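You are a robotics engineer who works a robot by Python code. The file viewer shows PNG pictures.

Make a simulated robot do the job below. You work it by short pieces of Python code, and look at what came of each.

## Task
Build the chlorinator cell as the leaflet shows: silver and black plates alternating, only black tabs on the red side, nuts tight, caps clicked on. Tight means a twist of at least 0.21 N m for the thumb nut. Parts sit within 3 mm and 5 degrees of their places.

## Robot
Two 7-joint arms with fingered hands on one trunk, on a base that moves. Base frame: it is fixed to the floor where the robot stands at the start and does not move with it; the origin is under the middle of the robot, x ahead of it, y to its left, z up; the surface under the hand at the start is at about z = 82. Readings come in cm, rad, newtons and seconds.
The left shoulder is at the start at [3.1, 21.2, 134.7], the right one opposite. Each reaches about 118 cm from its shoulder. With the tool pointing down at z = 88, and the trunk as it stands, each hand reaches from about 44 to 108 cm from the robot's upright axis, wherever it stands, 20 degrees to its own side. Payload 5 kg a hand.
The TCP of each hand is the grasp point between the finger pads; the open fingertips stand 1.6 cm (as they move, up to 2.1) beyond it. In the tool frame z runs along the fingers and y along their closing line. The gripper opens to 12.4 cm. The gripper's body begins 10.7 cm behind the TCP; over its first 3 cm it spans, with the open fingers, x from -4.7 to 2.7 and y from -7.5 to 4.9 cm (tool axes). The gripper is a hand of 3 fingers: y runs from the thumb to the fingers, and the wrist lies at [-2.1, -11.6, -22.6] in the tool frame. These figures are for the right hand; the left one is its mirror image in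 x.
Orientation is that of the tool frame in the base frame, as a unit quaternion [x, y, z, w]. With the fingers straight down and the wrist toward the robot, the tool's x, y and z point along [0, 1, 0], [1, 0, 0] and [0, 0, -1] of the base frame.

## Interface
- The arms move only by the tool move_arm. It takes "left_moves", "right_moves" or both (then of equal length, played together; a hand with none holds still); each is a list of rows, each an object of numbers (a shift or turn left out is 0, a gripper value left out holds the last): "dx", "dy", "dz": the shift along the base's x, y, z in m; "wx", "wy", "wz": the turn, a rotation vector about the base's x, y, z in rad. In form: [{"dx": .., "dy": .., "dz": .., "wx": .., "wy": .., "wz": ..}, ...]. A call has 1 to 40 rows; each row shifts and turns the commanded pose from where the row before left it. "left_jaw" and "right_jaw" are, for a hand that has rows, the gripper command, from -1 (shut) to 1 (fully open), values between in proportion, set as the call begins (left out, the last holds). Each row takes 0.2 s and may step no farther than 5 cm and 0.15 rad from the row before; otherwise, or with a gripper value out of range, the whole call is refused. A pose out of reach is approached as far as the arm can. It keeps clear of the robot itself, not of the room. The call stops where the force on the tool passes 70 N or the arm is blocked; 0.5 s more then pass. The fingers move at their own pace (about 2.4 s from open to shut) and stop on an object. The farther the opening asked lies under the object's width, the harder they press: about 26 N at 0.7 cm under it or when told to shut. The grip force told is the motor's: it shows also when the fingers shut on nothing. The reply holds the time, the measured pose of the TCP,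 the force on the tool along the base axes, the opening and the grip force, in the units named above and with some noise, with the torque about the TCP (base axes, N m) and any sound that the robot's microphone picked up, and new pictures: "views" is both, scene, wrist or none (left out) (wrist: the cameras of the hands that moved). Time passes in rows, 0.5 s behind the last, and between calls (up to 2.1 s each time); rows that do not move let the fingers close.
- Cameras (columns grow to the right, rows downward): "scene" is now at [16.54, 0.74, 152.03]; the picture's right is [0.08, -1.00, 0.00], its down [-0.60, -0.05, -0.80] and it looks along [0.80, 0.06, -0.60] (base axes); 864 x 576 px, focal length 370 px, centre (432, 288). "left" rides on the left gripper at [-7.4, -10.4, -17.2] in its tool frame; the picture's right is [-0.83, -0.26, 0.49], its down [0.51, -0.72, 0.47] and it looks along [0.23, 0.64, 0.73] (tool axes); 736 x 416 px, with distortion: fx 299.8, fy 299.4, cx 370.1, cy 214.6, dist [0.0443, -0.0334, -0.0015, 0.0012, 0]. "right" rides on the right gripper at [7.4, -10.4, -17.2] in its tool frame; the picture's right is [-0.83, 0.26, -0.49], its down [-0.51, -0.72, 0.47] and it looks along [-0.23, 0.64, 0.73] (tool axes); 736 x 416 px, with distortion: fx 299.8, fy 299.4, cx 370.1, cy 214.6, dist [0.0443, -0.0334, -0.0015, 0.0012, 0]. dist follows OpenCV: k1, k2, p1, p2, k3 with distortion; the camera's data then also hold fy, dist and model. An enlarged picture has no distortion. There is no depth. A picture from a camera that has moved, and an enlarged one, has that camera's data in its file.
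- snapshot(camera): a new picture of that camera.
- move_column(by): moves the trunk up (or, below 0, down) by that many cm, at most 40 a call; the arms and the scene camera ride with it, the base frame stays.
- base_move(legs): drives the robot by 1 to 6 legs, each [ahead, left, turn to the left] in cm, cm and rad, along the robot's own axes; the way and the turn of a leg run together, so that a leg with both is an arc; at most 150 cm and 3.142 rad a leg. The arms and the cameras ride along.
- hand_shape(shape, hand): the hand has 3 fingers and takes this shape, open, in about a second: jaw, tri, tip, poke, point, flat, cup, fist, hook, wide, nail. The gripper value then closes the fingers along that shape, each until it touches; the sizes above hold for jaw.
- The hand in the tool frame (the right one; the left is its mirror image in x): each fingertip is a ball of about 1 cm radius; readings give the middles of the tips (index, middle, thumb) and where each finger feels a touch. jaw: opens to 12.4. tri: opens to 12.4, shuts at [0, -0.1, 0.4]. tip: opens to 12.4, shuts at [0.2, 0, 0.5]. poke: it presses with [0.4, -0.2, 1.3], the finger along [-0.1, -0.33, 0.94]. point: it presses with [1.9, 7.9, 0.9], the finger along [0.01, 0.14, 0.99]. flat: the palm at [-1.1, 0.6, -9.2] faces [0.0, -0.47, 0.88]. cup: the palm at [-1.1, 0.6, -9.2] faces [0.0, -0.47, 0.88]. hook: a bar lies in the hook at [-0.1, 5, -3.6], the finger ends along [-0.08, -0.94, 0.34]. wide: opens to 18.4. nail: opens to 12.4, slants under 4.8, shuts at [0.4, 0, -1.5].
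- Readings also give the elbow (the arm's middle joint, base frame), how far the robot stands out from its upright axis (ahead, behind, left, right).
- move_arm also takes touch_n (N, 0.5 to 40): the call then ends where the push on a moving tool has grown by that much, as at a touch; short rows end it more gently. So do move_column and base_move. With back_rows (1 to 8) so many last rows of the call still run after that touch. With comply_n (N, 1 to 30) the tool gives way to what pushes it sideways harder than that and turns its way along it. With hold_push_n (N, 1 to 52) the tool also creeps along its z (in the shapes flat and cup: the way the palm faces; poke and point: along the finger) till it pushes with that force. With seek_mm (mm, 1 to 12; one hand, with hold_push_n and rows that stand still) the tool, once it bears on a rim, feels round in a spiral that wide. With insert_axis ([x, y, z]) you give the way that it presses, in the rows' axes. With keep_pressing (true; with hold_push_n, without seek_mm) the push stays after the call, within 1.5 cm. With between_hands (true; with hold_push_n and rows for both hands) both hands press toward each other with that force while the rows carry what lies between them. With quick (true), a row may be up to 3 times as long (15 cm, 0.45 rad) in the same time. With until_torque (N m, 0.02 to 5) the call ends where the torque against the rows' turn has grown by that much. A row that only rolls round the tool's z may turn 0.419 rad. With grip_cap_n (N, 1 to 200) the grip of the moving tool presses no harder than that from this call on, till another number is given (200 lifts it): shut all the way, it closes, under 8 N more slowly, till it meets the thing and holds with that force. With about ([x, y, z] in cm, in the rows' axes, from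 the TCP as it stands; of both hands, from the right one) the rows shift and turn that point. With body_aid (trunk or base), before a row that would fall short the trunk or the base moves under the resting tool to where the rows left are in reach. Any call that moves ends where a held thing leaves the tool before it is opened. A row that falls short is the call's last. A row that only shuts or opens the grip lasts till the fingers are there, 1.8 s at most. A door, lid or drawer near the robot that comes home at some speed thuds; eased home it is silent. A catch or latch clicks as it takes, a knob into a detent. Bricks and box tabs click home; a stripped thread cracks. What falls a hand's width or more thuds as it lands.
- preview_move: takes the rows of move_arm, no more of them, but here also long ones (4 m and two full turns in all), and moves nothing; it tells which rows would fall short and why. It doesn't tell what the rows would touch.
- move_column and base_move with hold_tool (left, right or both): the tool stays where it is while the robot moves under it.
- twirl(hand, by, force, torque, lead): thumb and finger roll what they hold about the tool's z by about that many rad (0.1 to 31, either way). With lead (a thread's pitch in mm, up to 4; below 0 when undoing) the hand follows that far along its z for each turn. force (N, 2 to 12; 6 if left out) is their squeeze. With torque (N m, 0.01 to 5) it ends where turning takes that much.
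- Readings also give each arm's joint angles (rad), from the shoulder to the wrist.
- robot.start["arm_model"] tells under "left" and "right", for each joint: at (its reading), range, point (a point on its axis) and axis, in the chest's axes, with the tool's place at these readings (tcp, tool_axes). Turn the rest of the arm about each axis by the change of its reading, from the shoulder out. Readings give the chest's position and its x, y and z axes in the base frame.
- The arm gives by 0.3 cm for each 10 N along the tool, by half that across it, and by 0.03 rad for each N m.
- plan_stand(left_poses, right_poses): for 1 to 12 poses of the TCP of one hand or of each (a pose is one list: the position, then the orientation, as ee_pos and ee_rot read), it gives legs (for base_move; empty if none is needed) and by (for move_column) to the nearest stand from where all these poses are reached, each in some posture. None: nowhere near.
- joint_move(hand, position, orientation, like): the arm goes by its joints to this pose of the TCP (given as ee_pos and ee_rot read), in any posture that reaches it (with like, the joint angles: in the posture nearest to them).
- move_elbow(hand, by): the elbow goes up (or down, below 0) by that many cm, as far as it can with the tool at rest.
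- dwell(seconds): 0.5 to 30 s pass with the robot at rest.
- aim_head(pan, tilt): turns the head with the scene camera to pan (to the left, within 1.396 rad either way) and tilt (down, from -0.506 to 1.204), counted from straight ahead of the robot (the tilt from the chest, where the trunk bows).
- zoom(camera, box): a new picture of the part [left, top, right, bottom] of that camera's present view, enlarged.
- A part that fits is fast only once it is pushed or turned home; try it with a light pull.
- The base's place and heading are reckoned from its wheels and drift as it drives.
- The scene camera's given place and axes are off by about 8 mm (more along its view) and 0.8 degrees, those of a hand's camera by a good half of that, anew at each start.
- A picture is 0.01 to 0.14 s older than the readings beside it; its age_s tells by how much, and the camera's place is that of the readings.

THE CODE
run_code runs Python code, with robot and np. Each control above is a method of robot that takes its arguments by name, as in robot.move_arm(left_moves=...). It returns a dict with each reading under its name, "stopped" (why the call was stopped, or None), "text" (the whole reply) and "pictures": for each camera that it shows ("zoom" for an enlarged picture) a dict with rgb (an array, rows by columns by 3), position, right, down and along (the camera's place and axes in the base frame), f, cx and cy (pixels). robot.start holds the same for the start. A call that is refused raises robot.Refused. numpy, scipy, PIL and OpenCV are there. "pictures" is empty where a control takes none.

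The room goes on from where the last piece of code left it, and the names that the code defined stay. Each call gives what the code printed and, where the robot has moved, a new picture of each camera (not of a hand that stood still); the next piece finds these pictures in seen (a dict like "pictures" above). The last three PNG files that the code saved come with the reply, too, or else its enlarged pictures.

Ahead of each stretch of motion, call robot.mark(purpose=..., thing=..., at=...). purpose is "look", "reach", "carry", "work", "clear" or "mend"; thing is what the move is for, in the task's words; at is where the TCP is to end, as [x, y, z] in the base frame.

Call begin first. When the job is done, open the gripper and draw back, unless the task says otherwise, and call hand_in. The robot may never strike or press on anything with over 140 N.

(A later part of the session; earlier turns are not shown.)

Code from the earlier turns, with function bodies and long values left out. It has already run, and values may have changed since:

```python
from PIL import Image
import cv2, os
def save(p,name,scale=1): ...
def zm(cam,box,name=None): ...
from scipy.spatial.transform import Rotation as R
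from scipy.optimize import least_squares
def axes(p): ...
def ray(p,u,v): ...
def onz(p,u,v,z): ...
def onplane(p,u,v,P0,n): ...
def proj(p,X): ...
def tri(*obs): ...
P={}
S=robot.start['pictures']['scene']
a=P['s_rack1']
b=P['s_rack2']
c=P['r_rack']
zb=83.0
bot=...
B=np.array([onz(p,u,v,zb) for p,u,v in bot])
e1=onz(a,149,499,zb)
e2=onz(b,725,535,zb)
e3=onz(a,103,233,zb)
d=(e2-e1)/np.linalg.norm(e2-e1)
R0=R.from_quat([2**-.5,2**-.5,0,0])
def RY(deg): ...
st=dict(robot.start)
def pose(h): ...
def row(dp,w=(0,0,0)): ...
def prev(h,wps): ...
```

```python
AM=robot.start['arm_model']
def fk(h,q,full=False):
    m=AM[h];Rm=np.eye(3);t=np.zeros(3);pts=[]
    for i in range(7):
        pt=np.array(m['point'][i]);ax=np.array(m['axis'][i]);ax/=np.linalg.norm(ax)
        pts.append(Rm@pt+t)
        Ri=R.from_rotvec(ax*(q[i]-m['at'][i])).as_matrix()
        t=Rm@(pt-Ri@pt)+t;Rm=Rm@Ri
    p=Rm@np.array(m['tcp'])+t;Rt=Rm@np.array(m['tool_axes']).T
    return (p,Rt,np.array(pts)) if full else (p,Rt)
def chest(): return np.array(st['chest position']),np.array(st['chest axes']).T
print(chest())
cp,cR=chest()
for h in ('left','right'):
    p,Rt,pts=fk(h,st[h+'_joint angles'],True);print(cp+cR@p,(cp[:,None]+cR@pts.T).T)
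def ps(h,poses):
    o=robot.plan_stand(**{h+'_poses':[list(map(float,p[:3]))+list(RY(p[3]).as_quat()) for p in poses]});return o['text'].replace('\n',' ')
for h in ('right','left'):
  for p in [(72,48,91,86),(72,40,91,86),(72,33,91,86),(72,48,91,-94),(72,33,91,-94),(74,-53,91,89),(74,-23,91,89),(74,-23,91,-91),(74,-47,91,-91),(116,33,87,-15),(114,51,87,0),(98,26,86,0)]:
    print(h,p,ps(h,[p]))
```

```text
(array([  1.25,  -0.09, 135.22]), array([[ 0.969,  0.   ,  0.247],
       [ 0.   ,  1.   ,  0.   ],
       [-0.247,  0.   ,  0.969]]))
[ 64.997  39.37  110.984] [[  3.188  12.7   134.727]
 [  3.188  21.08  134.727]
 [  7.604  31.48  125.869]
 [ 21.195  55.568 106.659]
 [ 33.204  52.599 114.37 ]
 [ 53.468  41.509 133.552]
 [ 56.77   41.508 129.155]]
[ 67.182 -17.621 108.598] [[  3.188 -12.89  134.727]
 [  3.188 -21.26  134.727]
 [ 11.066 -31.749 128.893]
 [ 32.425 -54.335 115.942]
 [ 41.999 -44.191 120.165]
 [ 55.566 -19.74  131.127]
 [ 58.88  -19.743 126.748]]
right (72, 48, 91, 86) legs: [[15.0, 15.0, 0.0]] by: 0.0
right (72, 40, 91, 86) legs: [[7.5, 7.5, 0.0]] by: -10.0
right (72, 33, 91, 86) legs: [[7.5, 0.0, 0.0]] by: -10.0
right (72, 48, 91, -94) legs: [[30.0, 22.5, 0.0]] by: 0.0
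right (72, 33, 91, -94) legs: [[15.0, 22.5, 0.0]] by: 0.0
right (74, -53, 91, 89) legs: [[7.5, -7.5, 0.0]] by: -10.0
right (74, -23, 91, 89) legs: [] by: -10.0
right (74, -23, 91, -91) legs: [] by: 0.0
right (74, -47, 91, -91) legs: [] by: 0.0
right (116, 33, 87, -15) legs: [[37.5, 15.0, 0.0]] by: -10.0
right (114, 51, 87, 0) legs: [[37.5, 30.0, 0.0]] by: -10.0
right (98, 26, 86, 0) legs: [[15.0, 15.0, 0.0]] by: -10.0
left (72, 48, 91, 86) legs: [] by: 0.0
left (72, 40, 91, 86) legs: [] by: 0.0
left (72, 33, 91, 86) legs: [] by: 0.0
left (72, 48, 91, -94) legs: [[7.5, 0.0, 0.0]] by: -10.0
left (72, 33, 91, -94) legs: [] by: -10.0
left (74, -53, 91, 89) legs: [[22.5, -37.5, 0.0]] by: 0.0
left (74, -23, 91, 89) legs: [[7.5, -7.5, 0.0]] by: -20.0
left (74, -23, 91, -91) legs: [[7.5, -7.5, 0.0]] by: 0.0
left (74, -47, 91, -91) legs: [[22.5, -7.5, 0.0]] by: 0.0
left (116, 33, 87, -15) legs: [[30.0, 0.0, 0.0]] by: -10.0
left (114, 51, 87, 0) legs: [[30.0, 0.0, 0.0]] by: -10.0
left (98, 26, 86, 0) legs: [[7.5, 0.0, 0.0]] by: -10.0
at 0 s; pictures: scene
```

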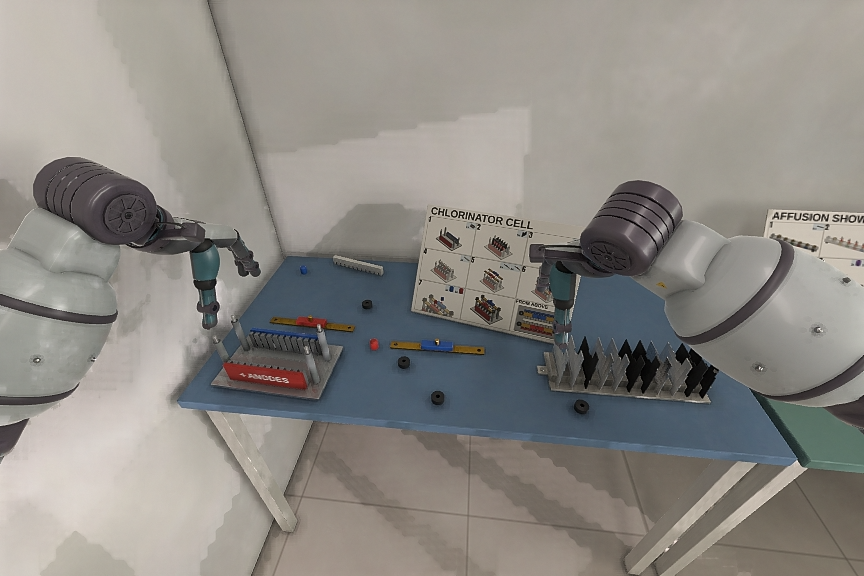

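```python
def ik(h,p,Rt,q0,cp,cR,wq=0.02,qref=None):
    pc=cR.T@(np.array(p)-cp);Rc=cR.T@Rt.as_matrix();rg=np.array(AM[h]['range'])
    qref=np.array(q0 if qref is None else qref)
    def f(q):
        a,b=fk(h,q);return np.r_[a-pc,30*R.from_matrix(b@Rc.T).as_rotvec(),wq*(q-qref)]
    s=least_squares(f,np.clip(q0,rg[:,0]+.06,rg[:,1]-.06),bounds=(rg[:,0]+.05,rg[:,1]-.05),max_nfev=60)
    pts=fk(h,s.x,True)[2];return s.x,np.linalg.norm(s.fun[:6]),(cp[:,None]+cR@pts.T).T
def emu(poses,bx,by,hd):
    out=[]
    for p in poses:
        v=R.from_euler('z',-hd,degrees=True).apply([p[0]-bx,p[1]-by,p[2]]);out.append((*v,p[3]-hd))
    return out
RP=[(72,48,92,86),(72,48,108,86),(72,33,92,86),(74,-53,91,89),(74,-53,108,89),(74,-29,91,89),(74,-23,91,-91),(74,-47,91,-91),(74,-23,108,-91),(74,-47,108,-91)]
for bx,by,hd in [(15,0,0),(22,0,0),(28,0,0),(22,5,0),(28,5,0),(22,8,0),(20,0,15),(25,0,15),(25,0,25),(25,5,15)]:
    print((bx,by,hd),ps('right',emu(RP,bx,by,hd)))
LP=[(116,33,88,-15),(114,51,87,0),(114,51,87,20),(98,26,86,0),(88,39,86,0),(72,40,97,0),(68,50,99,0),(75,50,99,0)]
for bx,by,hd in [(22,0,0),(28,0,0),(22,5,0),(28,5,0),(25,0,15),(25,5,15)]:
    print('L',(bx,by,hd),ps('left',emu(LP,bx,by,hd)))
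qn=np.array([1.18,0.82,-0.87,2.09,0.73,-1.59,0.95])
for bx,by in [(22,0),(28,0),(25,5)]:
  for p in RP:
    q,e,pts=ik('right',np.array(p[:3])-[bx,by,0],RY(p[3]),qn,cp,cR,wq=0.05);print((bx,by),p,q,round(e,2),pts[3]+[bx,by,0])
```

```text
(15, 0, 0) legs: [[0.0, 0.0, 0.262]] by: -10.0
(22, 0, 0) legs: [[0.0, 0.0, 0.262]] by: 0.0
(28, 0, 0) legs: [[0.0, 0.0, 0.262]] by: 0.0
(22, 5, 0) legs: [[0.0, 0.0, 0.262]] by: 0.0
(28, 5, 0) legs: [[0.0, 7.5, 0.0]] by: 0.0
(22, 8, 0) legs: [[0.0, 0.0, 0.262]] by: 0.0
(20, 0, 15) legs: [] by: 0.0
(25, 0, 15) legs: [] by: 0.0
(25, 0, 25) legs: [] by: 0.0
(25, 5, 15) legs: [] by: 0.0
L (22, 0, 0) legs: [[7.5, -7.5, 0.0]] by: -20.0
L (28, 0, 0) legs: [] by: -40.0
L (22, 5, 0) legs: [] by: -30.0
L (28, 5, 0) legs: [[7.5, -7.5, 0.0]] by: 0.0
L (25, 0, 15) legs: [[7.5, -7.5, 0.0]] by: -30.0
L (25, 5, 15) legs: [] by: -40.0
(22, 0) (72, 48, 92, 86) [ 1.196 -0.244 -1.307  1.297  0.937 -1.112 -0.123] 0.0 [ 62.716  -6.329 108.836]
(22, 0) (72, 48, 108, 86) [ 1.552 -0.223 -1.382  1.395  1.223 -1.117  0.069] 0.0 [ 69.603  -7.232 123.233]
(22, 0) (72, 33, 92, 86) [ 1.151  0.066 -1.274  1.663  0.966 -1.177 -0.099] 0.0 [ 63.46  -20.991 105.801]
(22, 0) (74, -53, 91, 89) [ 0.6    1.322 -0.564  1.576  1.993 -1.32  -1.565] 0.0 [ 32.715 -67.161 122.976]
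(22, 0) (74, -53, 108, 89) [ 0.851  1.459 -0.602  1.678  2.116 -1.468 -1.413] 0.0 [ 31.806 -68.572 130.315]
(22, 0) (74, -29, 91, 89) [ 0.748  1.137 -0.73   1.932  1.702 -1.175 -1.052] 0.0 [ 38.205 -63.66  116.44 ]
(22, 0) (74, -23, 91, -91) [ 1.589  0.781 -1.798  2.092  1.109 -1.957  2.952] 0.07 [ 60.464 -52.463 125.584]
(22, 0) (74, -47, 91, -91) [ 0.826  1.168 -0.891  2.067  0.678 -1.957  2.297] 0.0 [ 38.701 -64.181 118.088]
(22, 0) (74, -23, 108, -91) [ 2.04   0.792 -1.923  2.201  1.471 -1.957  2.952] 0.31 [ 60.578 -52.964 141.362]
(22, 0) (74, -47, 108, -91) [ 1.915  1.309 -1.778  2.177  1.102 -1.957  2.395] 0.0 [ 40.97  -66.558 135.486]
(28, 0) (72, 48, 92, 86) [ 1.161 -0.227 -1.359  1.433  0.861 -1.143  0.008] 0.0 [ 67.876  -7.055 107.272]
(28, 0) (72, 48, 108, 86) [ 1.496 -0.231 -1.371  1.527  1.115 -1.184  0.191] 0.0 [ 74.799  -6.893 120.826]
(28, 0) (72, 33, 92, 86) [ 1.137  0.083 -1.339  1.79   0.897 -1.19   0.036] 0.0 [ 68.928 -21.757 105.113]
(28, 0) (74, -53, 91, 89) [ 0.822  1.526 -0.993  1.712  2.179 -1.122 -1.665] 0.0 [ 35.633 -68.916 131.448]
(28, 0) (74, -53, 108, 89) [ 1.225  1.635 -1.097  1.813  2.226 -1.349 -1.483] 0.0 [ 32.207 -69.207 136.012]
(28, 0) (74, -29, 91, 89) [ 0.634  1.253 -0.706  2.072  1.713 -1.072 -1.032] 0.0 [ 40.162 -65.98  119.853]
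(28, 0) (74, -23, 91, -91) [ 1.534  0.86  -1.774  2.218  1.08  -1.957  2.952] 2.34 [ 63.471 -55.238 124.488]
(28, 0) (74, -47, 91, -91) [ 0.691  1.259 -0.831  2.202  0.693 -1.941  2.378] 0.0 [ 40.73  -65.986 120.23 ]
(28, 0) (74, -23, 108, -91) [ 2.044  0.867 -1.914  2.326  1.491 -1.957  2.952] 2.74 [ 64.144 -55.555 140.994]
(28, 0) (74, -47, 108, -91) [ 2.089  1.401 -1.969  2.32   1.114 -1.957  2.448] 0.0 [ 42.491 -67.855 136.394]
(25, 5) (72, 48, 92, 86) [ 1.213 -0.118 -1.376  1.503  0.94  -1.112 -0.003] 0.0 [ 67.261  -7.152 108.423]
(25, 5) (72, 48, 108, 86) [ 1.426 -0.143 -1.285  1.596  1.095 -1.257  0.113] 0.0 [ 71.848  -6.056 117.662]
(25, 5) (72, 33, 92, 86) [ 1.13   0.177 -1.289  1.823  0.954 -1.189 -0.044] 0.0 [ 65.614 -21.294 105.138]
(25, 5) (74, -53, 91, 89) [ 0.433  1.388 -0.44   1.537  2.061 -1.33  -1.677] 0.0 [ 33.242 -63.028 125.297]
(25, 5) (74, -53, 108, 89) [ 1.104  1.57  -0.942  1.64   2.213 -1.449 -1.553] 0.0 [ 31.797 -64.098 134.384]
(25, 5) (74, -29, 91, 89) [ 0.719  1.284 -0.77   1.951  1.821 -1.095 -1.17 ] 0.0 [ 37.691 -61.445 121.7  ]
(25, 5) (74, -23, 91, -91) [ 1.553  0.912 -1.785  2.181  1.043 -1.957  2.913] 0.0 [ 58.899 -51.956 125.547]
(25, 5) (74, -47, 91, -91) [ 0.751  1.304 -0.866  2.094  0.714 -1.838  2.293] 0.0 [ 37.554 -61.692 122.484]
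(25, 5) (74, -23, 108, -91) [ 2.075  0.921 -1.969  2.298  1.425 -1.957  2.926] 0.0 [ 59.092 -52.353 141.348]
(25, 5) (74, -47, 108, -91) [ 1.643  1.443 -1.483  2.205  1.021 -1.957  2.269] 0.0 [ 37.735 -63.255 133.334]
at 0 s; pictures: scene
```

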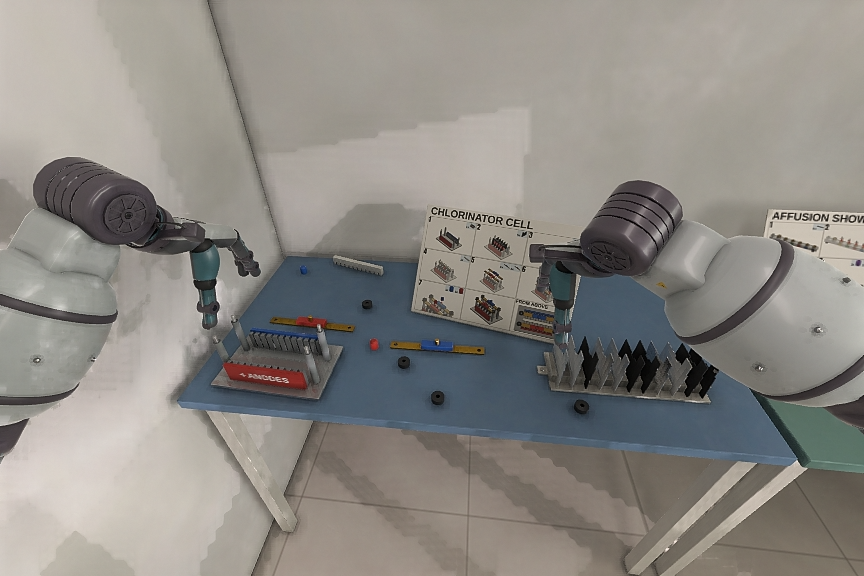

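```python
# keep full sharp views of the start for calibration first
def mosaic(cam,scale=3):
    W,H=(864,576) if cam=='scene' else (736,416)
    return [zm(cam,[W*i/scale,H*j/scale,W*(i+1)/scale,H*(j+1)/scale]) for j in range(scale) for i in range(scale)]
V=[]
def grab(cam,tag,scale=3):
    v=dict(cam=cam,tag=tag,tiles=mosaic(cam,scale),st={k:x for k,x in st.items() if k not in('pictures','arm_model')})
    V.append(v);return v
for c in ('scene','left','right'): grab(c,'start')
def upd(o,quiet=False):
    for k,v in o.items():
        if k not in('pictures',): st[k]=v
    if not quiet: print(o['text'])
    return o
robot.mark(purpose='look',thing='room around the table',at=st['right_ee_pos'])
o=upd(robot.aim_head(pan=0.95,tilt=0.75),True);P['hl']=o['pictures']['scene'];save(P['hl'],'a.png');grab('scene','headL')
o=upd(robot.aim_head(pan=-0.7,tilt=0.85));P['hr']=o['pictures']['scene'];grab('scene','headR')
```

```text
t: 3.7
left_ee_pos: [64.97, 39.39, 111.05]
left_ee_rot: [0.707, 0.707, 0.0, 0.0]
left_contact_force: [0.4, -0.3, -0.7]
left_torque: [0.0, -0.01, 0.01]
left_opening: 12.37
left_finger_force: 0.1
left_shape: jaw
left_fingertips: [[-0.83, 7.08, 0.36], [1.57, 7.1, 0.55], [-0.08, -7.13, 0.17]]
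left_joint angles: [0.712, 0.81, -0.065, 2.042, 0.78, -1.677, 0.38]
left_elbow: [21.42, 55.59, 106.67]
right_ee_pos: [67.17, -17.53, 108.53]
right_ee_rot: [0.707, 0.707, 0.001, 0.0]
right_contact_force: [0.4, 0.8, 0.3]
right_torque: [0.0, 0.02, 0.04]
right_opening: 12.37
right_finger_force: 0.1
right_shape: jaw
right_fingertips: [[0.95, 7.12, 0.4], [-1.67, 7.24, 0.47], [-0.07, -7.08, 0.21]]
right_joint angles: [1.182, 0.819, -0.867, 2.089, -2.41, 1.59, -2.19]
right_elbow: [32.43, -54.29, 116.11]
trunk travel left (down, up): [-53.0, 3.3]
robot x, y, heading: [-0.13, -0.02, 0.003]
stands out: [76.7, 26.0, 65.1, 63.4]
chest position: [1.25, -0.09, 135.22]
chest axes: [[0.9691, 0.0, -0.2466], [0.0, 1.0, 0.0], [0.2466, 0.0, 0.9691]]
head pan, tilt: [-0.702, 0.848]
at 4 s; pictures: scene, a.png
```

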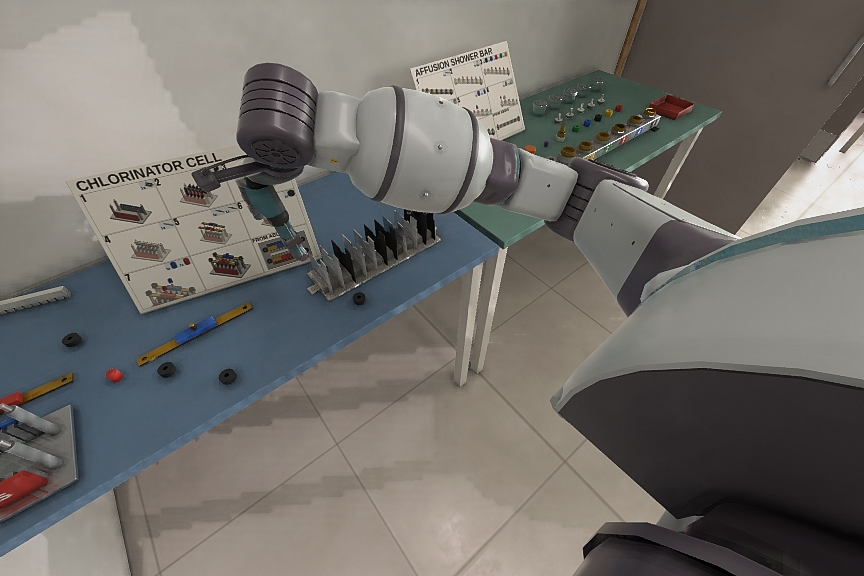

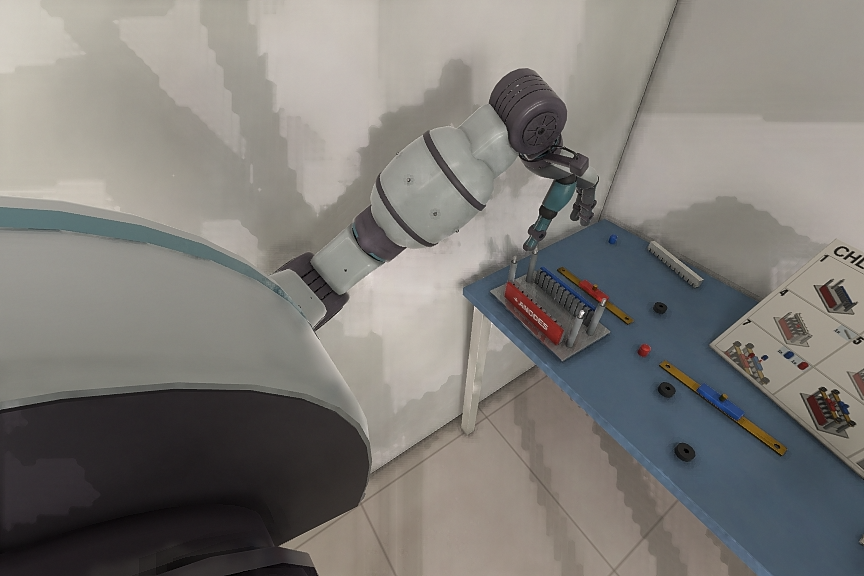

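```python
for v in V[:3]:
    print(v['cam'],[(t['f'],t['cx'],t['cy']) for t in v['tiles']]); print(np.ptp([t['position'] for t in v['tiles']],axis=0),np.ptp([t['along'] for t in v['tiles']],axis=0)*1000)
def compose(v,scale=3):
    T=v['tiles'];W,H,f0=(864,576,370) if v['cam']=='scene' else (736,416,300)
    W*=scale;H*=scale;f=f0*scale;cx=W/2;cy=H/2
    acc=np.zeros((H,W,3),np.float32);ws=np.zeros((H,W),np.float32)
    for t in T:
        k=f/t['f'];M=np.array([[k,0,cx-0.5+k*(0.5-t['cx'])],[0,k,cy-0.5+k*(0.5-t['cy'])]])
        im=cv2.warpAffine(t['rgb'].astype(np.float32),M,(W,H),flags=cv2.INTER_LINEAR,borderMode=cv2.BORDER_REPLICATE)
        w=cv2.warpAffine(np.ones(t['rgb'].shape[:2],np.float32),M,(W,H),flags=cv2.INTER_LINEAR)
        acc+=im*w[...,None];ws+=w
    v['rgb']=(acc/np.maximum(ws,1e-4)[...,None]).clip(0,255).astype(np.uint8)
    v['f']=f;v['cx']=cx-0.5;v['cy']=cy-0.5   # index coordinates
    v['p0']=np.mean([t['position'] for t in T],0);v['R0']=R.from_matrix([axes(t) for t in T]).mean().as_matrix()
    del v['tiles']
for v in V: compose(v)
save(V[2],'a.png',0.5);save(V[1],'b.png',0.5)
```

```text
scene [(1109.4, 1296.0, 864.0), (1109.4, 432.0, 864.0), (1109.4, -432.0, 864.0), (1109.4, 1296.0, 288.0), (1109.4, 432.0, 288.0), (1109.4, -432.0, 288.0), (1109.4, 1296.0, -288.0), (1109.4, 432.0, -288.0), (1109.4, -432.0, -288.0)]
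[0. 0. 0.] [0. 0. 0.]
left [(758.4, 1047.1, 604.1), (907.6, 374.7, 641.5), (803.3, -316.1, 615.3), (866.2, 1093.6, 225.3), (901.3, 374.6, 227.5), (883.9, -351.9, 225.4), (771.0, 1053.6, -160.3), (905.7, 374.7, -187.9), (805.9, -316.8, -167.2)]
[0. 0. 0.] [0. 0. 0.]
right [(758.4, 1047.1, 604.1), (907.6, 374.7, 641.5), (803.3, -316.1, 615.3), (866.2, 1093.6, 225.3), (901.3, 374.6, 227.5), (883.9, -351.9, 225.4), (771.0, 1053.6, -160.3), (905.7, 374.7, -187.9), (805.9, -316.8, -167.2)]
[0. 0. 0.] [0. 0. 0.]
at 4 s; pictures: a.png, b.png
```

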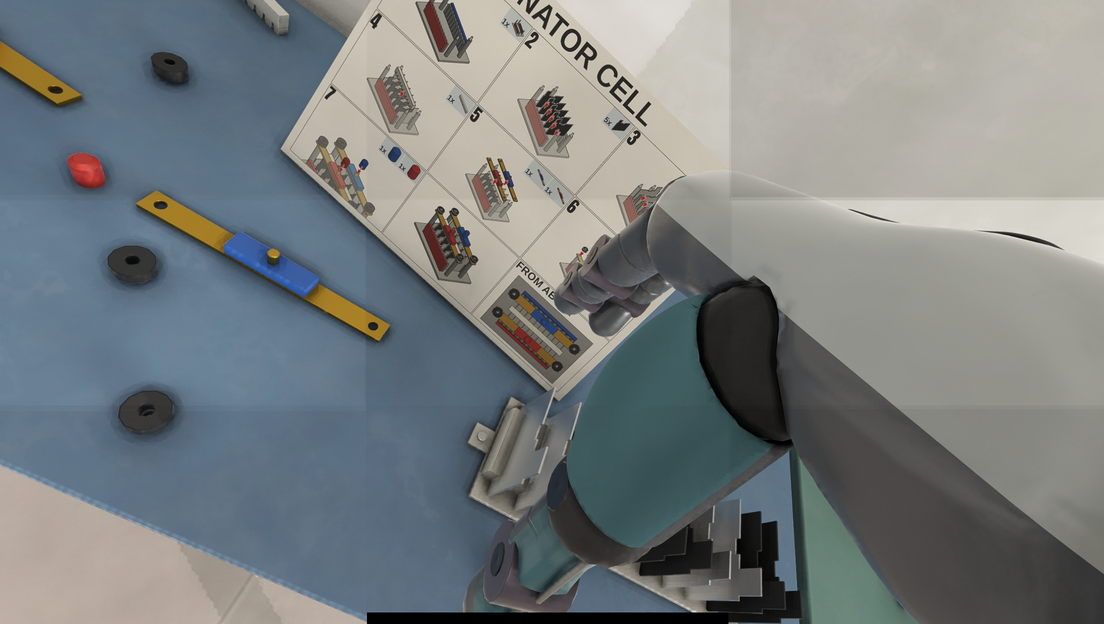

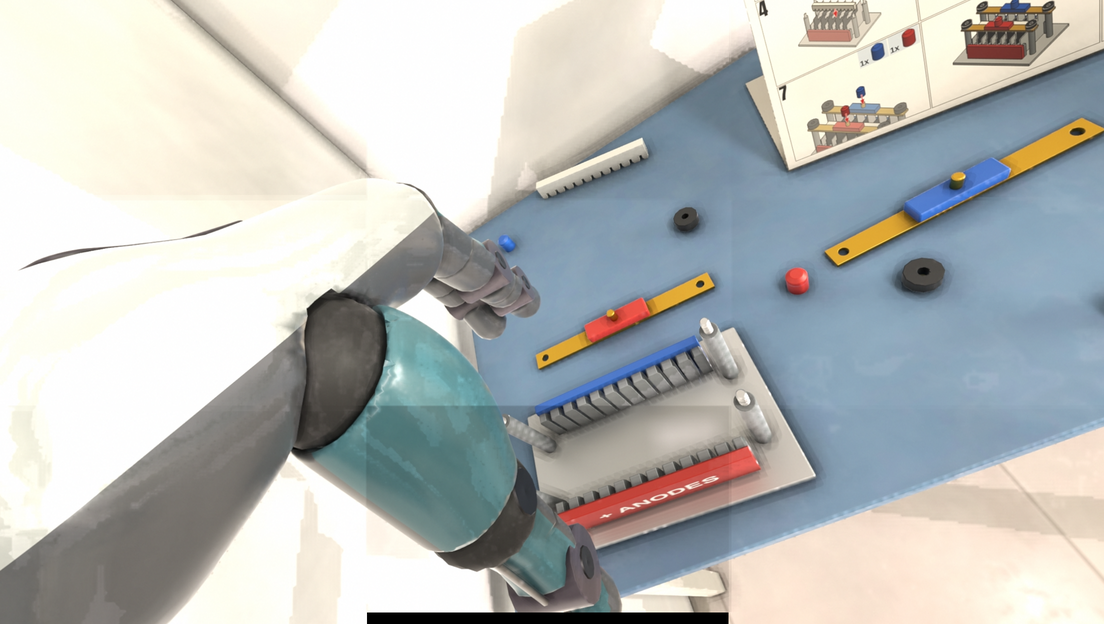

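```python
CAL={c:np.zeros(6) for c in('scene','left','right')}   # rot (rad, cam frame), trans (cm, cam frame)
ODO={0:np.zeros(3)}  # per stand: world = Rz(a)*reported + (x,y); identity for the reference stand
for v in V: v['stand']=0
def campose(v,cal=None,odo=None):
    c=(cal or CAL)[v['cam']];o=(odo or ODO)[v['stand']]
    Rm=v['R0']@R.from_rotvec(c[:3]).as_matrix();p=v['p0']+v['R0']@c[3:]
    if 'dv' in v and cal is None: Rm=Rm@R.from_rotvec(v['dv'][:3]).as_matrix();p=p+v['dv'][3:]
    Z=R.from_euler('z',o[2]).as_matrix();return Z@p+[o[0],o[1],0],Z@Rm
def vproj(v,X,cp=None):
    p,Rm=cp or campose(v);c=(np.asarray(X,float)-p)@Rm
    z=np.where(c[...,2]>1,c[...,2],np.nan)
    return np.stack([v['cx']+v['f']*c[...,0]/z,v['cy']+v['f']*c[...,1]/z],-1)
def vray(v,u,w):
    p,Rm=campose(v);d=Rm@np.array([(u-v['cx'])/v['f'],(w-v['cy'])/v['f'],1]);return p,d/np.linalg.norm(d)
def vplane(v,u,w,P0,n=(0,0,1)):
    o,d=vray(v,u,w);P0=np.array([0,0,P0]) if np.isscalar(P0) else np.array(P0);return o+d*np.dot(P0-o,n)/np.dot(d,n)
def vtri(obs):
    A=np.zeros((3,3));b=np.zeros(3);rs=[]
    for v,u,w in obs:
        o,d=vray(v,u,w);M=np.eye(3)-np.outer(d,d);A+=M;b+=M@o;rs.append((o,M))
    X=np.linalg.solve(A,b); return X,[round(float(np.linalg.norm(M@(X-o))),2) for o,M in rs]
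def rect(v,O,U,W,nx,ny):
    gx,gy=np.meshgrid(np.arange(nx),np.arange(ny));X=np.array(O)+gx[...,None]*np.array(U)+gy[...,None]*np.array(W)
    uv=np.nan_to_num(vproj(v,X),nan=-1e4).astype(np.float32)
    return cv2.remap(v['rgb'],uv[...,0],uv[...,1],cv2.INTER_CUBIC)
s0,l0,r0=V[:3]
def fromzoom(v,p,u,w): return v['cx']+v['f']*(u+.5-p['cx'])/p['f'],v['cy']+v['f']*(w+.5-p['cy'])/p['f']
BL=vtri([(s0,411*3,310*3),(r0,282*2,149*2),(l0,789*2,169*2)]);print(BL)
T3=vtri([(s0,532*3+2,235*3),(r0,633*2,138*2)]);print(T3)
BRc=vplane(r0,555*2,393*2,BL[0][2]);print(BRc)
eu=(BRc-BL[0]);print(np.linalg.norm(eu));eu/=np.linalg.norm(eu);ew=T3[0]-BL[0];ew-=eu*(ew@eu);print(np.linalg.norm(ew));ew/=np.linalg.norm(ew);print(eu,ew)
res=0.05;LO=BL[0]-3*eu+30*ew;LEAF=(LO,eu*res,-ew*res,900,680)
ims=[rect(v,*LEAF) for v in V]
Image.fromarray(np.vstack([np.hstack(ims[:3]),np.hstack(ims[3:]+[ims[0]*0])])).resize((1350,680)).save('a.png')
```

```text
(array([94.025, 12.443, 83.673]), [1.15, 0.77, 0.47])
(array([123.477, -23.194,  93.884]), [0.23, 0.23])
[ 83.109 -27.126  83.673]
41.04704780727089
39.22105746873806
[-0.266 -0.964  0.   ] [ 0.931 -0.257  0.26 ]
at 4 s; pictures: a.png
```

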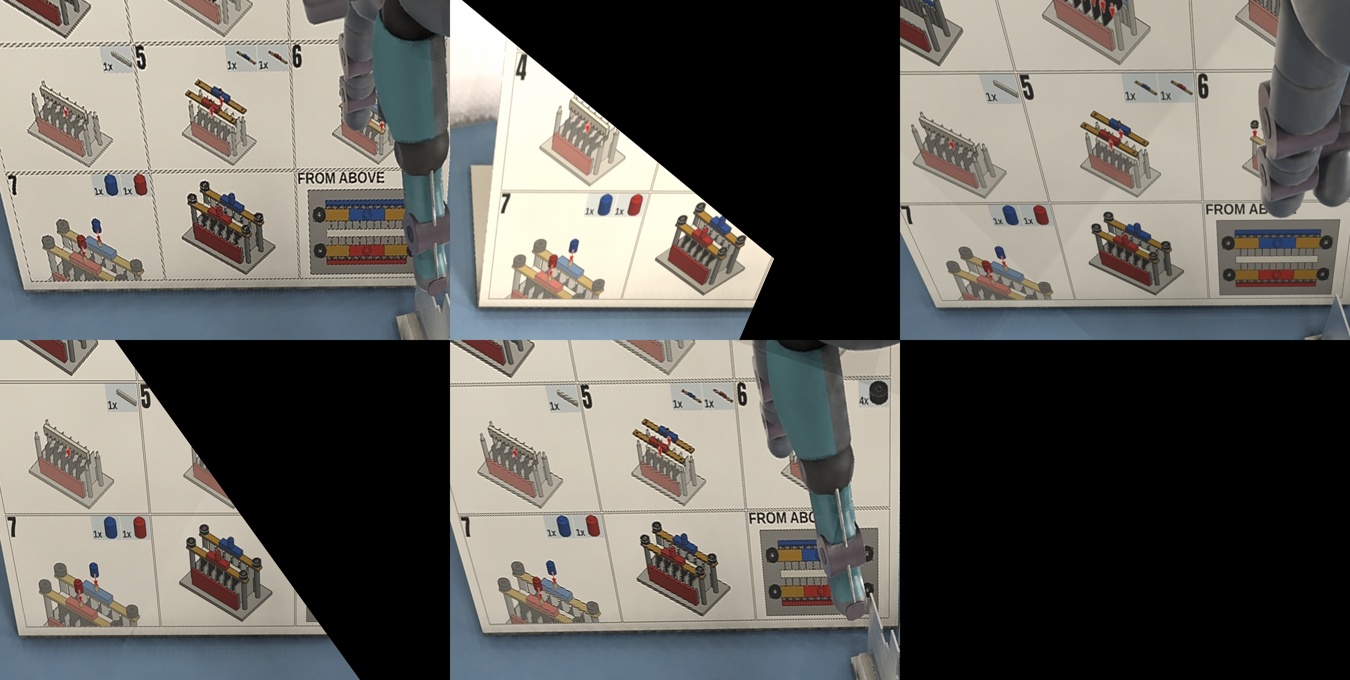

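```python
BLs=vplane(s0,411.3*3,310.8*3,83.5);BRs=vplane(s0,553*3,341.8*3,83.5);eu=(BRs-BLs)/np.linalg.norm(BRs-BLs)
TLs=vplane(s0,427.6*3,204.4*3,BLs,eu);ew=TLs-BLs;print(BLs,eu,TLs,np.linalg.norm(ew));ew/=np.linalg.norm(ew)
res=0.05;LO=BLs-3*eu+33*ew;LEAF=(LO,eu*res,-ew*res,940,720)
OBS={}   # name -> {view index:(u,v)}
def norm(g):
    g=cv2.cvtColor(g,cv2.COLOR_RGB2GRAY).astype(np.float32) if g.ndim==3 else g
    g=cv2.GaussianBlur(g,(0,0),1.2);m=cv2.GaussianBlur(g,(0,0),12);d=g-m;s=np.sqrt(cv2.GaussianBlur(d*d,(0,0),12)+30)
    return np.clip(128+45*d/s,0,255).astype(np.uint8)
sift=cv2.SIFT_create()
def subpix(cc):
    _,mx,_,(x,y)=cv2.minMaxLoc(cc)
    if not(0<x<cc.shape[1]-1 and 0<y<cc.shape[0]-1): return None
    dx=.5*(cc[y,x-1]-cc[y,x+1])/(cc[y,x-1]-2*cc[y,x]+cc[y,x+1]);dy=.5*(cc[y-1,x]-cc[y+1,x])/(cc[y-1,x]-2*cc[y,x]+cc[y+1,x])
    return x+dx,y+dy,mx
REF=norm(rect(s0,*LEAF));REFK=sift.detectAndCompute(REF,None)
mask=np.zeros_like(REF);mask[70:650,70:680]=255;mask[480:650,680:790]=255
LPT=cv2.goodFeaturesToTrack(cv2.GaussianBlur(cv2.cvtColor(rect(s0,*LEAF),cv2.COLOR_RGB2GRAY),(0,0),2),60,0.03,40,mask=mask,blockSize=15)[:,0].round().astype(int)
def leafmatch(i):
    v=V[i];im=norm(rect(v,*LEAF));k,d=sift.detectAndCompute(im,None)
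    if d is None or len(k)<10: return 0
    m=[a for a,b in cv2.BFMatcher().knnMatch(REFK[1],d,2) if a.distance<.8*b.distance]
    if len(m)<10: return 0
    H,inl=cv2.findHomography(np.float32([REFK[0][a.queryIdx].pt for a in m]),np.float32([k[a.trainIdx].pt for a in m]),cv2.RANSAC,2.5)
    if H is None or inl.sum()<10: return 0
    w=cv2.warpPerspective(im,H,REF.shape[::-1],flags=cv2.INTER_LINEAR|cv2.WARP_INVERSE_MAP);n=0
    for j,(x,y) in enumerate(LPT):
        r=subpix(cv2.matchTemplate(w[y-24:y+25,x-24:x+25],REF[y-19:y+20,x-19:x+20],cv2.TM_CCOEFF_NORMED))
        if r is None or r[2]<.85: continue
        q=cv2.perspectiveTransform(np.float32([[[x+r[0]-5,y+r[1]-5]]]),H)[0,0]
        OBS.setdefault('L%d'%j,{})[i]=tuple(vproj(v,LEAF[0]+q[0]*LEAF[1]+q[1]*LEAF[2]));n+=1
    return n
print(len(LPT),[leafmatch(i) for i in range(len(V))])
im=rect(s0,*LEAF).copy()
for x,y in LPT: cv2.circle(im,(int(x),int(y)),4,(0,255,0),1)
Image.fromarray(im).save('a.png')
```

```text
[95.624 12.694 83.5  ] [-0.239 -0.971  0.   ] [110.096   9.125 109.411] 29.89292244213435
60 [60, 17, 49, 32, 53]
at 4 s; pictures: a.png
```

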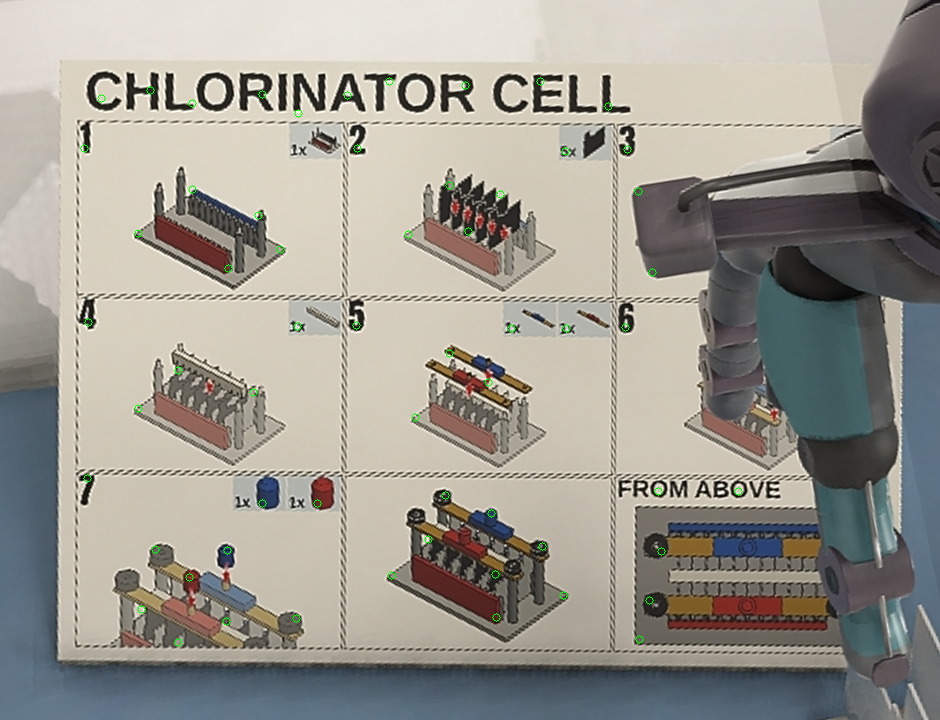

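```python
for j,(x,y) in enumerate(LPT):
    if x>632 and y<300: OBS.pop('L%d'%j,None)
PT={};FEAT={}
def addfeat(name,ref,X,rad,U=(0,-1,0),W=(-1,0,0),res=0.03):
    n=int(rad/res);U=np.array(U,float)*res;W=np.array(W,float)*res
    FEAT[name]=dict(T=rect(V[ref],X-n*U-n*W,U,W,2*n+1,2*n+1),U=U,W=W,n=n,res=res);PT[name]=np.array(X);OBS[name]={ref:tuple(vproj(V[ref],X))}
def gr(a): return cv2.GaussianBlur(cv2.cvtColor(a,cv2.COLOR_RGB2GRAY).astype(np.float32),(0,0),1.5)
def featmatch(name,i,search=2.5,thr=.8):
    F=FEAT[name];n=F['n'];m=n+int(search/F['res']);X=PT[name];v=V[i]
    uv=vproj(v,X)
    if not(10<uv[0]<v['rgb'].shape[1]-10 and 10<uv[1]<v['rgb'].shape[0]-25): return None
    im=rect(v,X-m*F['U']-m*F['W'],F['U'],F['W'],2*m+1,2*m+1)
    r=subpix(cv2.matchTemplate(gr(im),gr(F['T']),cv2.TM_CCOEFF_NORMED))
    if r is None or r[2]<thr: return None
    Y=X+(r[0]+n-m)*F['U']+(r[1]+n-m)*F['W'];OBS[name][i]=tuple(vproj(v,Y));return round(r[2],2)
def sheet(items,name,half=2.0,px=160,cols=8):
    ims=[]
    for lab,v,uv,dist in items:
        k=px/2/(half/dist*v['f']);M=np.array([[k,0,px/2-k*uv[0]],[0,k,px/2-k*uv[1]]])
        im=cv2.warpAffine(v['rgb'],M,(px,px),flags=cv2.INTER_CUBIC)
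        cv2.drawMarker(im,(px//2,px//2),(0,255,0),cv2.MARKER_CROSS,9,1);cv2.putText(im,lab,(2,12),0,.4,(255,255,0),1);ims.append(im)
    while len(ims)%cols: ims.append(ims[0]*0)
    Image.fromarray(np.vstack([np.hstack(ims[i:i+cols]) for i in range(0,len(ims),cols)])).save(name)
def showobs(names,name='a.png',only=None,**k):
    sheet([(n+':%d'%i,V[i],uv,np.linalg.norm(PT[n]-campose(V[i])[0])) for n in names for i,uv in OBS[n].items() if only is None or i in only],name,**k)
zt=83.5
def sz(p,u,w,z): return vplane(s0,*fromzoom(s0,p,u,w),z)
pb=dict(f=370*576/93,cx=(432-425)*576/93+432,cy=(288-366.5)*576/93+288)
pa=dict(f=370*864/110,cx=(432-340)*864/110+432,cy=(288-281.5)*864/110+288)
addfeat('bB1',0,sz(pb,251,152,zt+.4),1.2);addfeat('bB2',0,sz(pb,765,187,zt+.4),1.2)
addfeat('bR1',0,sz(P['s_cellR'],201,48,zt+.4),1.2);addfeat('bR2',0,sz(P['s_cellR'],656,98,zt+.4),1.2)
addfeat('n2',0,sz(pb,301,253,zt+1.6),1.0);addfeat('n3',0,sz(pb,511,471,zt+1.6),1.0);addfeat('n1',0,sz(pa,644,456,zt+1.6),1.0)
addfeat('n4',0,vplane(s0,(530+226/4.32)*3,(298.3+462/4.32)*3,zt+1.6),1.0)
addfeat('bolt',0,sz(P['s_rack1'],86,353,zt+.9),1.3)
for n in list(FEAT): print(n,PT[n],[featmatch(n,i,thr=.6) for i in range(1,5)])
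showobs(list(FEAT))
```

```text
bB1 [81.856 14.989 83.9  ] [0.97, 0.95, 0.98, 0.99]
bB2 [81.526 -5.968 83.9  ] [0.94, 0.93, 0.95, 0.95]
bR1 [88.595 49.26  83.9  ] [0.98, None, 0.98, None]
bR2 [86.991 28.362 83.9  ] [0.97, 0.97, 0.98, 0.98]
n2 [75.555 11.996 85.1  ] [0.98, 0.99, 0.99, 0.99]
n3 [66.189  3.31  85.1  ] [None, 0.9, 0.99, 0.99]
n1 [96.274 25.439 85.1  ] [0.96, 0.97, 0.97, 0.98]
n4 [ 66.204 -27.301  85.1  ] [None, None, None, 0.99]
bolt [ 76.157 -20.582  84.4  ] [None, 0.92, None, 0.95]
at 4 s; pictures: a.png
```

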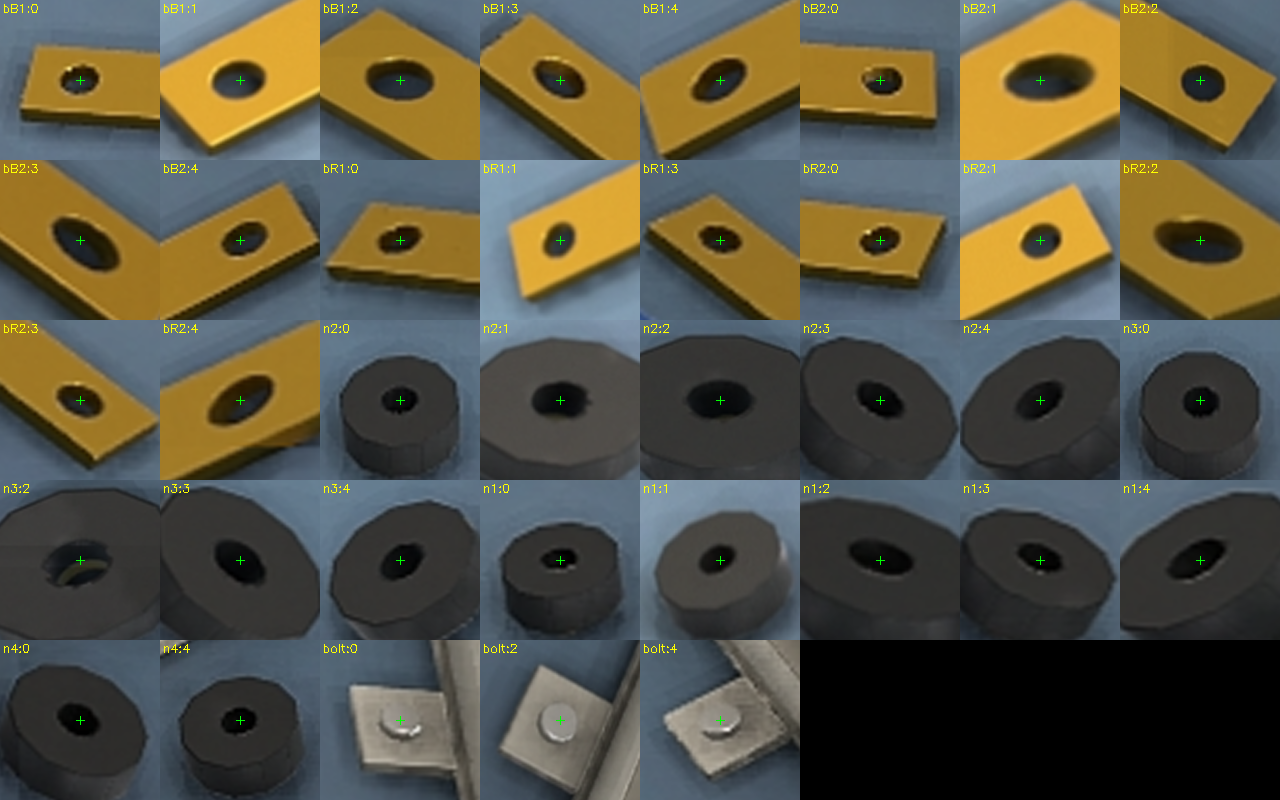

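```python
from scipy.sparse import lil_matrix
EXTRA=[]   # functions (PTdict, poses)->residual list
def BA(verbose=True,sv=(0.0004,0.02)):
    names=[n for n in OBS if len(OBS[n])>=2]
    for n in names:
        if n not in PT:
            j=int(n[1:]);PT[n]=LEAF[0]+LPT[j][0]*LEAF[1]+LPT[j][1]*LEAF[2]
    cams=list(CAL);stands=[s for s in ODO if s!=REFSTAND];used=sorted({i for n in names for i in OBS[n]})
    x0=np.r_[np.concatenate([CAL[c] for c in cams]),np.concatenate([ODO[s] for s in stands]+[np.zeros(0)]),np.concatenate([V[i].get('dv',np.zeros(6)) for i in used]),np.concatenate([PT[n] for n in names])]
    no=18+3*len(stands);nv=no+6*len(used)
    idx={i:(np.array([k for k,n in enumerate(names) if i in OBS[n]]),np.array([OBS[n][i] for n in names if i in OBS[n]])) for i in used}
    sig=np.r_[[.008]*3,.5,.5,.8,[.005]*3,.3,.3,.4,[.005]*3,.3,.3,.4]
    def unpack(x):
        cal={c:x[6*k:6*k+6] for k,c in enumerate(cams)};odo={s:x[18+3*k:21+3*k] for k,s in enumerate(stands)};odo[REFSTAND]=np.zeros(3)
        return cal,odo,x[no:nv].reshape(-1,6),x[nv:].reshape(-1,3)
    def f(x,parts=False):
        cal,odo,dv,X=unpack(x);r=[];cps={}
        for k,i in enumerate(used):
            p,Rm=campose(V[i],cal,odo);cps[i]=cp_=(p+dv[k,3:],Rm@R.from_rotvec(dv[k,:3]).as_matrix())
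            r.append((vproj(V[i],X[idx[i][0]],cp_)-idx[i][1]).ravel()/0.6)
        if parts: return r
        r=[np.sign(a)*np.sqrt(8*(np.sqrt(1+a*a/4)-1)) for a in r]
        r.append(x[:18]/sig);r.append((x[18:no].reshape(-1,3)/[1,1,.01]).ravel());r.append((dv/np.r_[[sv[0]]*3,[sv[1]]*3]).ravel())
        D=dict(zip(names,X))
        for e in EXTRA: r.append(np.atleast_1d(e(D,cal)))
        return np.concatenate(r)
    s=least_squares(f,x0,x_scale='jac',method='lm',max_nfev=40*len(x0))
    cal,odo,dv,X=unpack(s.x);CAL.update(cal);ODO.update(odo)
    for k,i in enumerate(used): V[i]['dv']=dv[k]
    PT.update(zip(names,X));C=np.linalg.pinv(s.jac.T@s.jac);sd=np.sqrt(np.diag(C))
    if verbose:
        for k,c in enumerate(cams): print(c,np.degrees(cal[c][:3]),cal[c][3:],'sd',np.degrees(sd[6*k:6*k+3]),sd[6*k+3:6*k+6])
        print('odo',odo)
        print('rms px',{i:round(float(np.sqrt(np.mean(a**2))*.6),2) for i,a in zip(used,f(s.x,True))})
        print('max dv',np.degrees(np.abs(dv[:,:3]).max(0)),np.abs(dv[:,3:]).max(0))
        for k,n in enumerate(names):
            if n[0]!='L': print(n,X[k],'sd',sd[nv+3*k:nv+3*k+3],len(OBS[n]))
REFSTAND=0
def flat(D,cal):
    a=np.array([D[n][2] for n in('bB1','bB2','bR1','bR2') if n in D]);b=np.array([D[n][2] for n in('n1','n2','n3','n4') if n in D])
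    return np.r_[(a-a.mean())/.02,(b-b.mean())/.02]
EXTRA.append(flat)
import time;t=time.time();BA();print(time.time()-t)
print('wall',[vplane(V[3],u*3,w*3,0) for u,w in [(372,497),(440,452),(545,378)]],[vplane(s0,u*3,w*3,0) for u,w in[(311,420),(253,575)]])
print(np.linalg.norm(PT['bB1']-PT['bB2']),np.linalg.norm(PT['bR1']-PT['bR2']))
```

```text
scene [-0.5   -0.014  0.285] [ 0.54   0.451 -0.151] sd [0.042 0.09  0.088] [0.05  0.153 0.141]
left [-0.13   0.174 -0.506] [ 0.421 -0.313 -0.007] sd [0.13  0.132 0.109] [0.187 0.168 0.275]
right [ 0.163  0.057 -0.012] [ 0.135 -0.208  0.165] sd [0.108 0.111 0.1  ] [0.156 0.157 0.269]
odo {0: array([0., 0., 0.])}
rms px {0: 0.05, 1: 0.06, 2: 0.04, 3: 0.05, 4: 0.04}
max dv [0.003 0.002 0.005] [0.003 0.002 0.001]
bB1 [80.642 14.42  83.394] sd [0.351 0.167 0.351] 5
bB2 [80.196 -6.418 83.393] sd [0.349 0.162 0.351] 5
bR1 [87.54  48.58  83.391] sd [0.403 0.285 0.352] 3
bR2 [85.814 27.731 83.39 ] sd [0.382 0.207 0.351] 5
n2 [74.4   11.465 84.608] sd [0.318 0.151 0.344] 5
n3 [65.095  2.824 84.607] sd [0.274 0.126 0.345] 4
n1 [94.897 24.728 84.61 ] sd [0.424 0.215 0.345] 5
n4 [ 64.942 -27.642  84.609] sd [0.282 0.192 0.345] 2
bolt [ 75.254 -21.132  83.383] sd [0.33  0.188 0.368] 3
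2.7181556224823
wall [array([21.086, 57.408,  0.   ]), array([51.425, 55.821, -0.   ]), array([112.039,  54.401,   0.   ])] [array([109.436,  63.467,   0.   ]), array([51.094, 63.541,  0.   ])]
20.842260679175258 20.92042858968359
at 4 s; pictures: none, as the robot has not moved
```

```python
im=V[3]['rgb'].copy()
def line(im,v,A,B,col,n=30,th=1):
    uv=vproj(v,np.linspace(A,B,n));uv=uv[~np.isnan(uv[:,0])]
    cv2.polylines(im,[np.round(uv*16).astype(np.int32)],False,col,th,cv2.LINE_AA,4)
for y,c in((60,(255,0,0)),(65,(0,255,0)),(70,(0,0,255))): line(im,V[3],(0,y,0),(130,y,0),c)
Image.fromarray(im[700:1600,900:2000]).save('a.png')
print([vplane(V[3],u*3,w*3,83) for u,w in[(463,288),(604,221),(760,567)]],[vplane(s0,u*3,w*3,83) for u,w in[(178,401),(288,256),(797,459)]])
```

```text
[array([60.831, 59.769, 83.   ]), array([118.388,  57.222,  83.   ]), array([ 58.253, -12.508,  83.   ])] [array([60.907, 59.455, 83.   ]), array([119.645,  57.745,  83.   ]), array([ 56.941, -65.885,  83.   ])]
at 4 s; pictures: a.png
```

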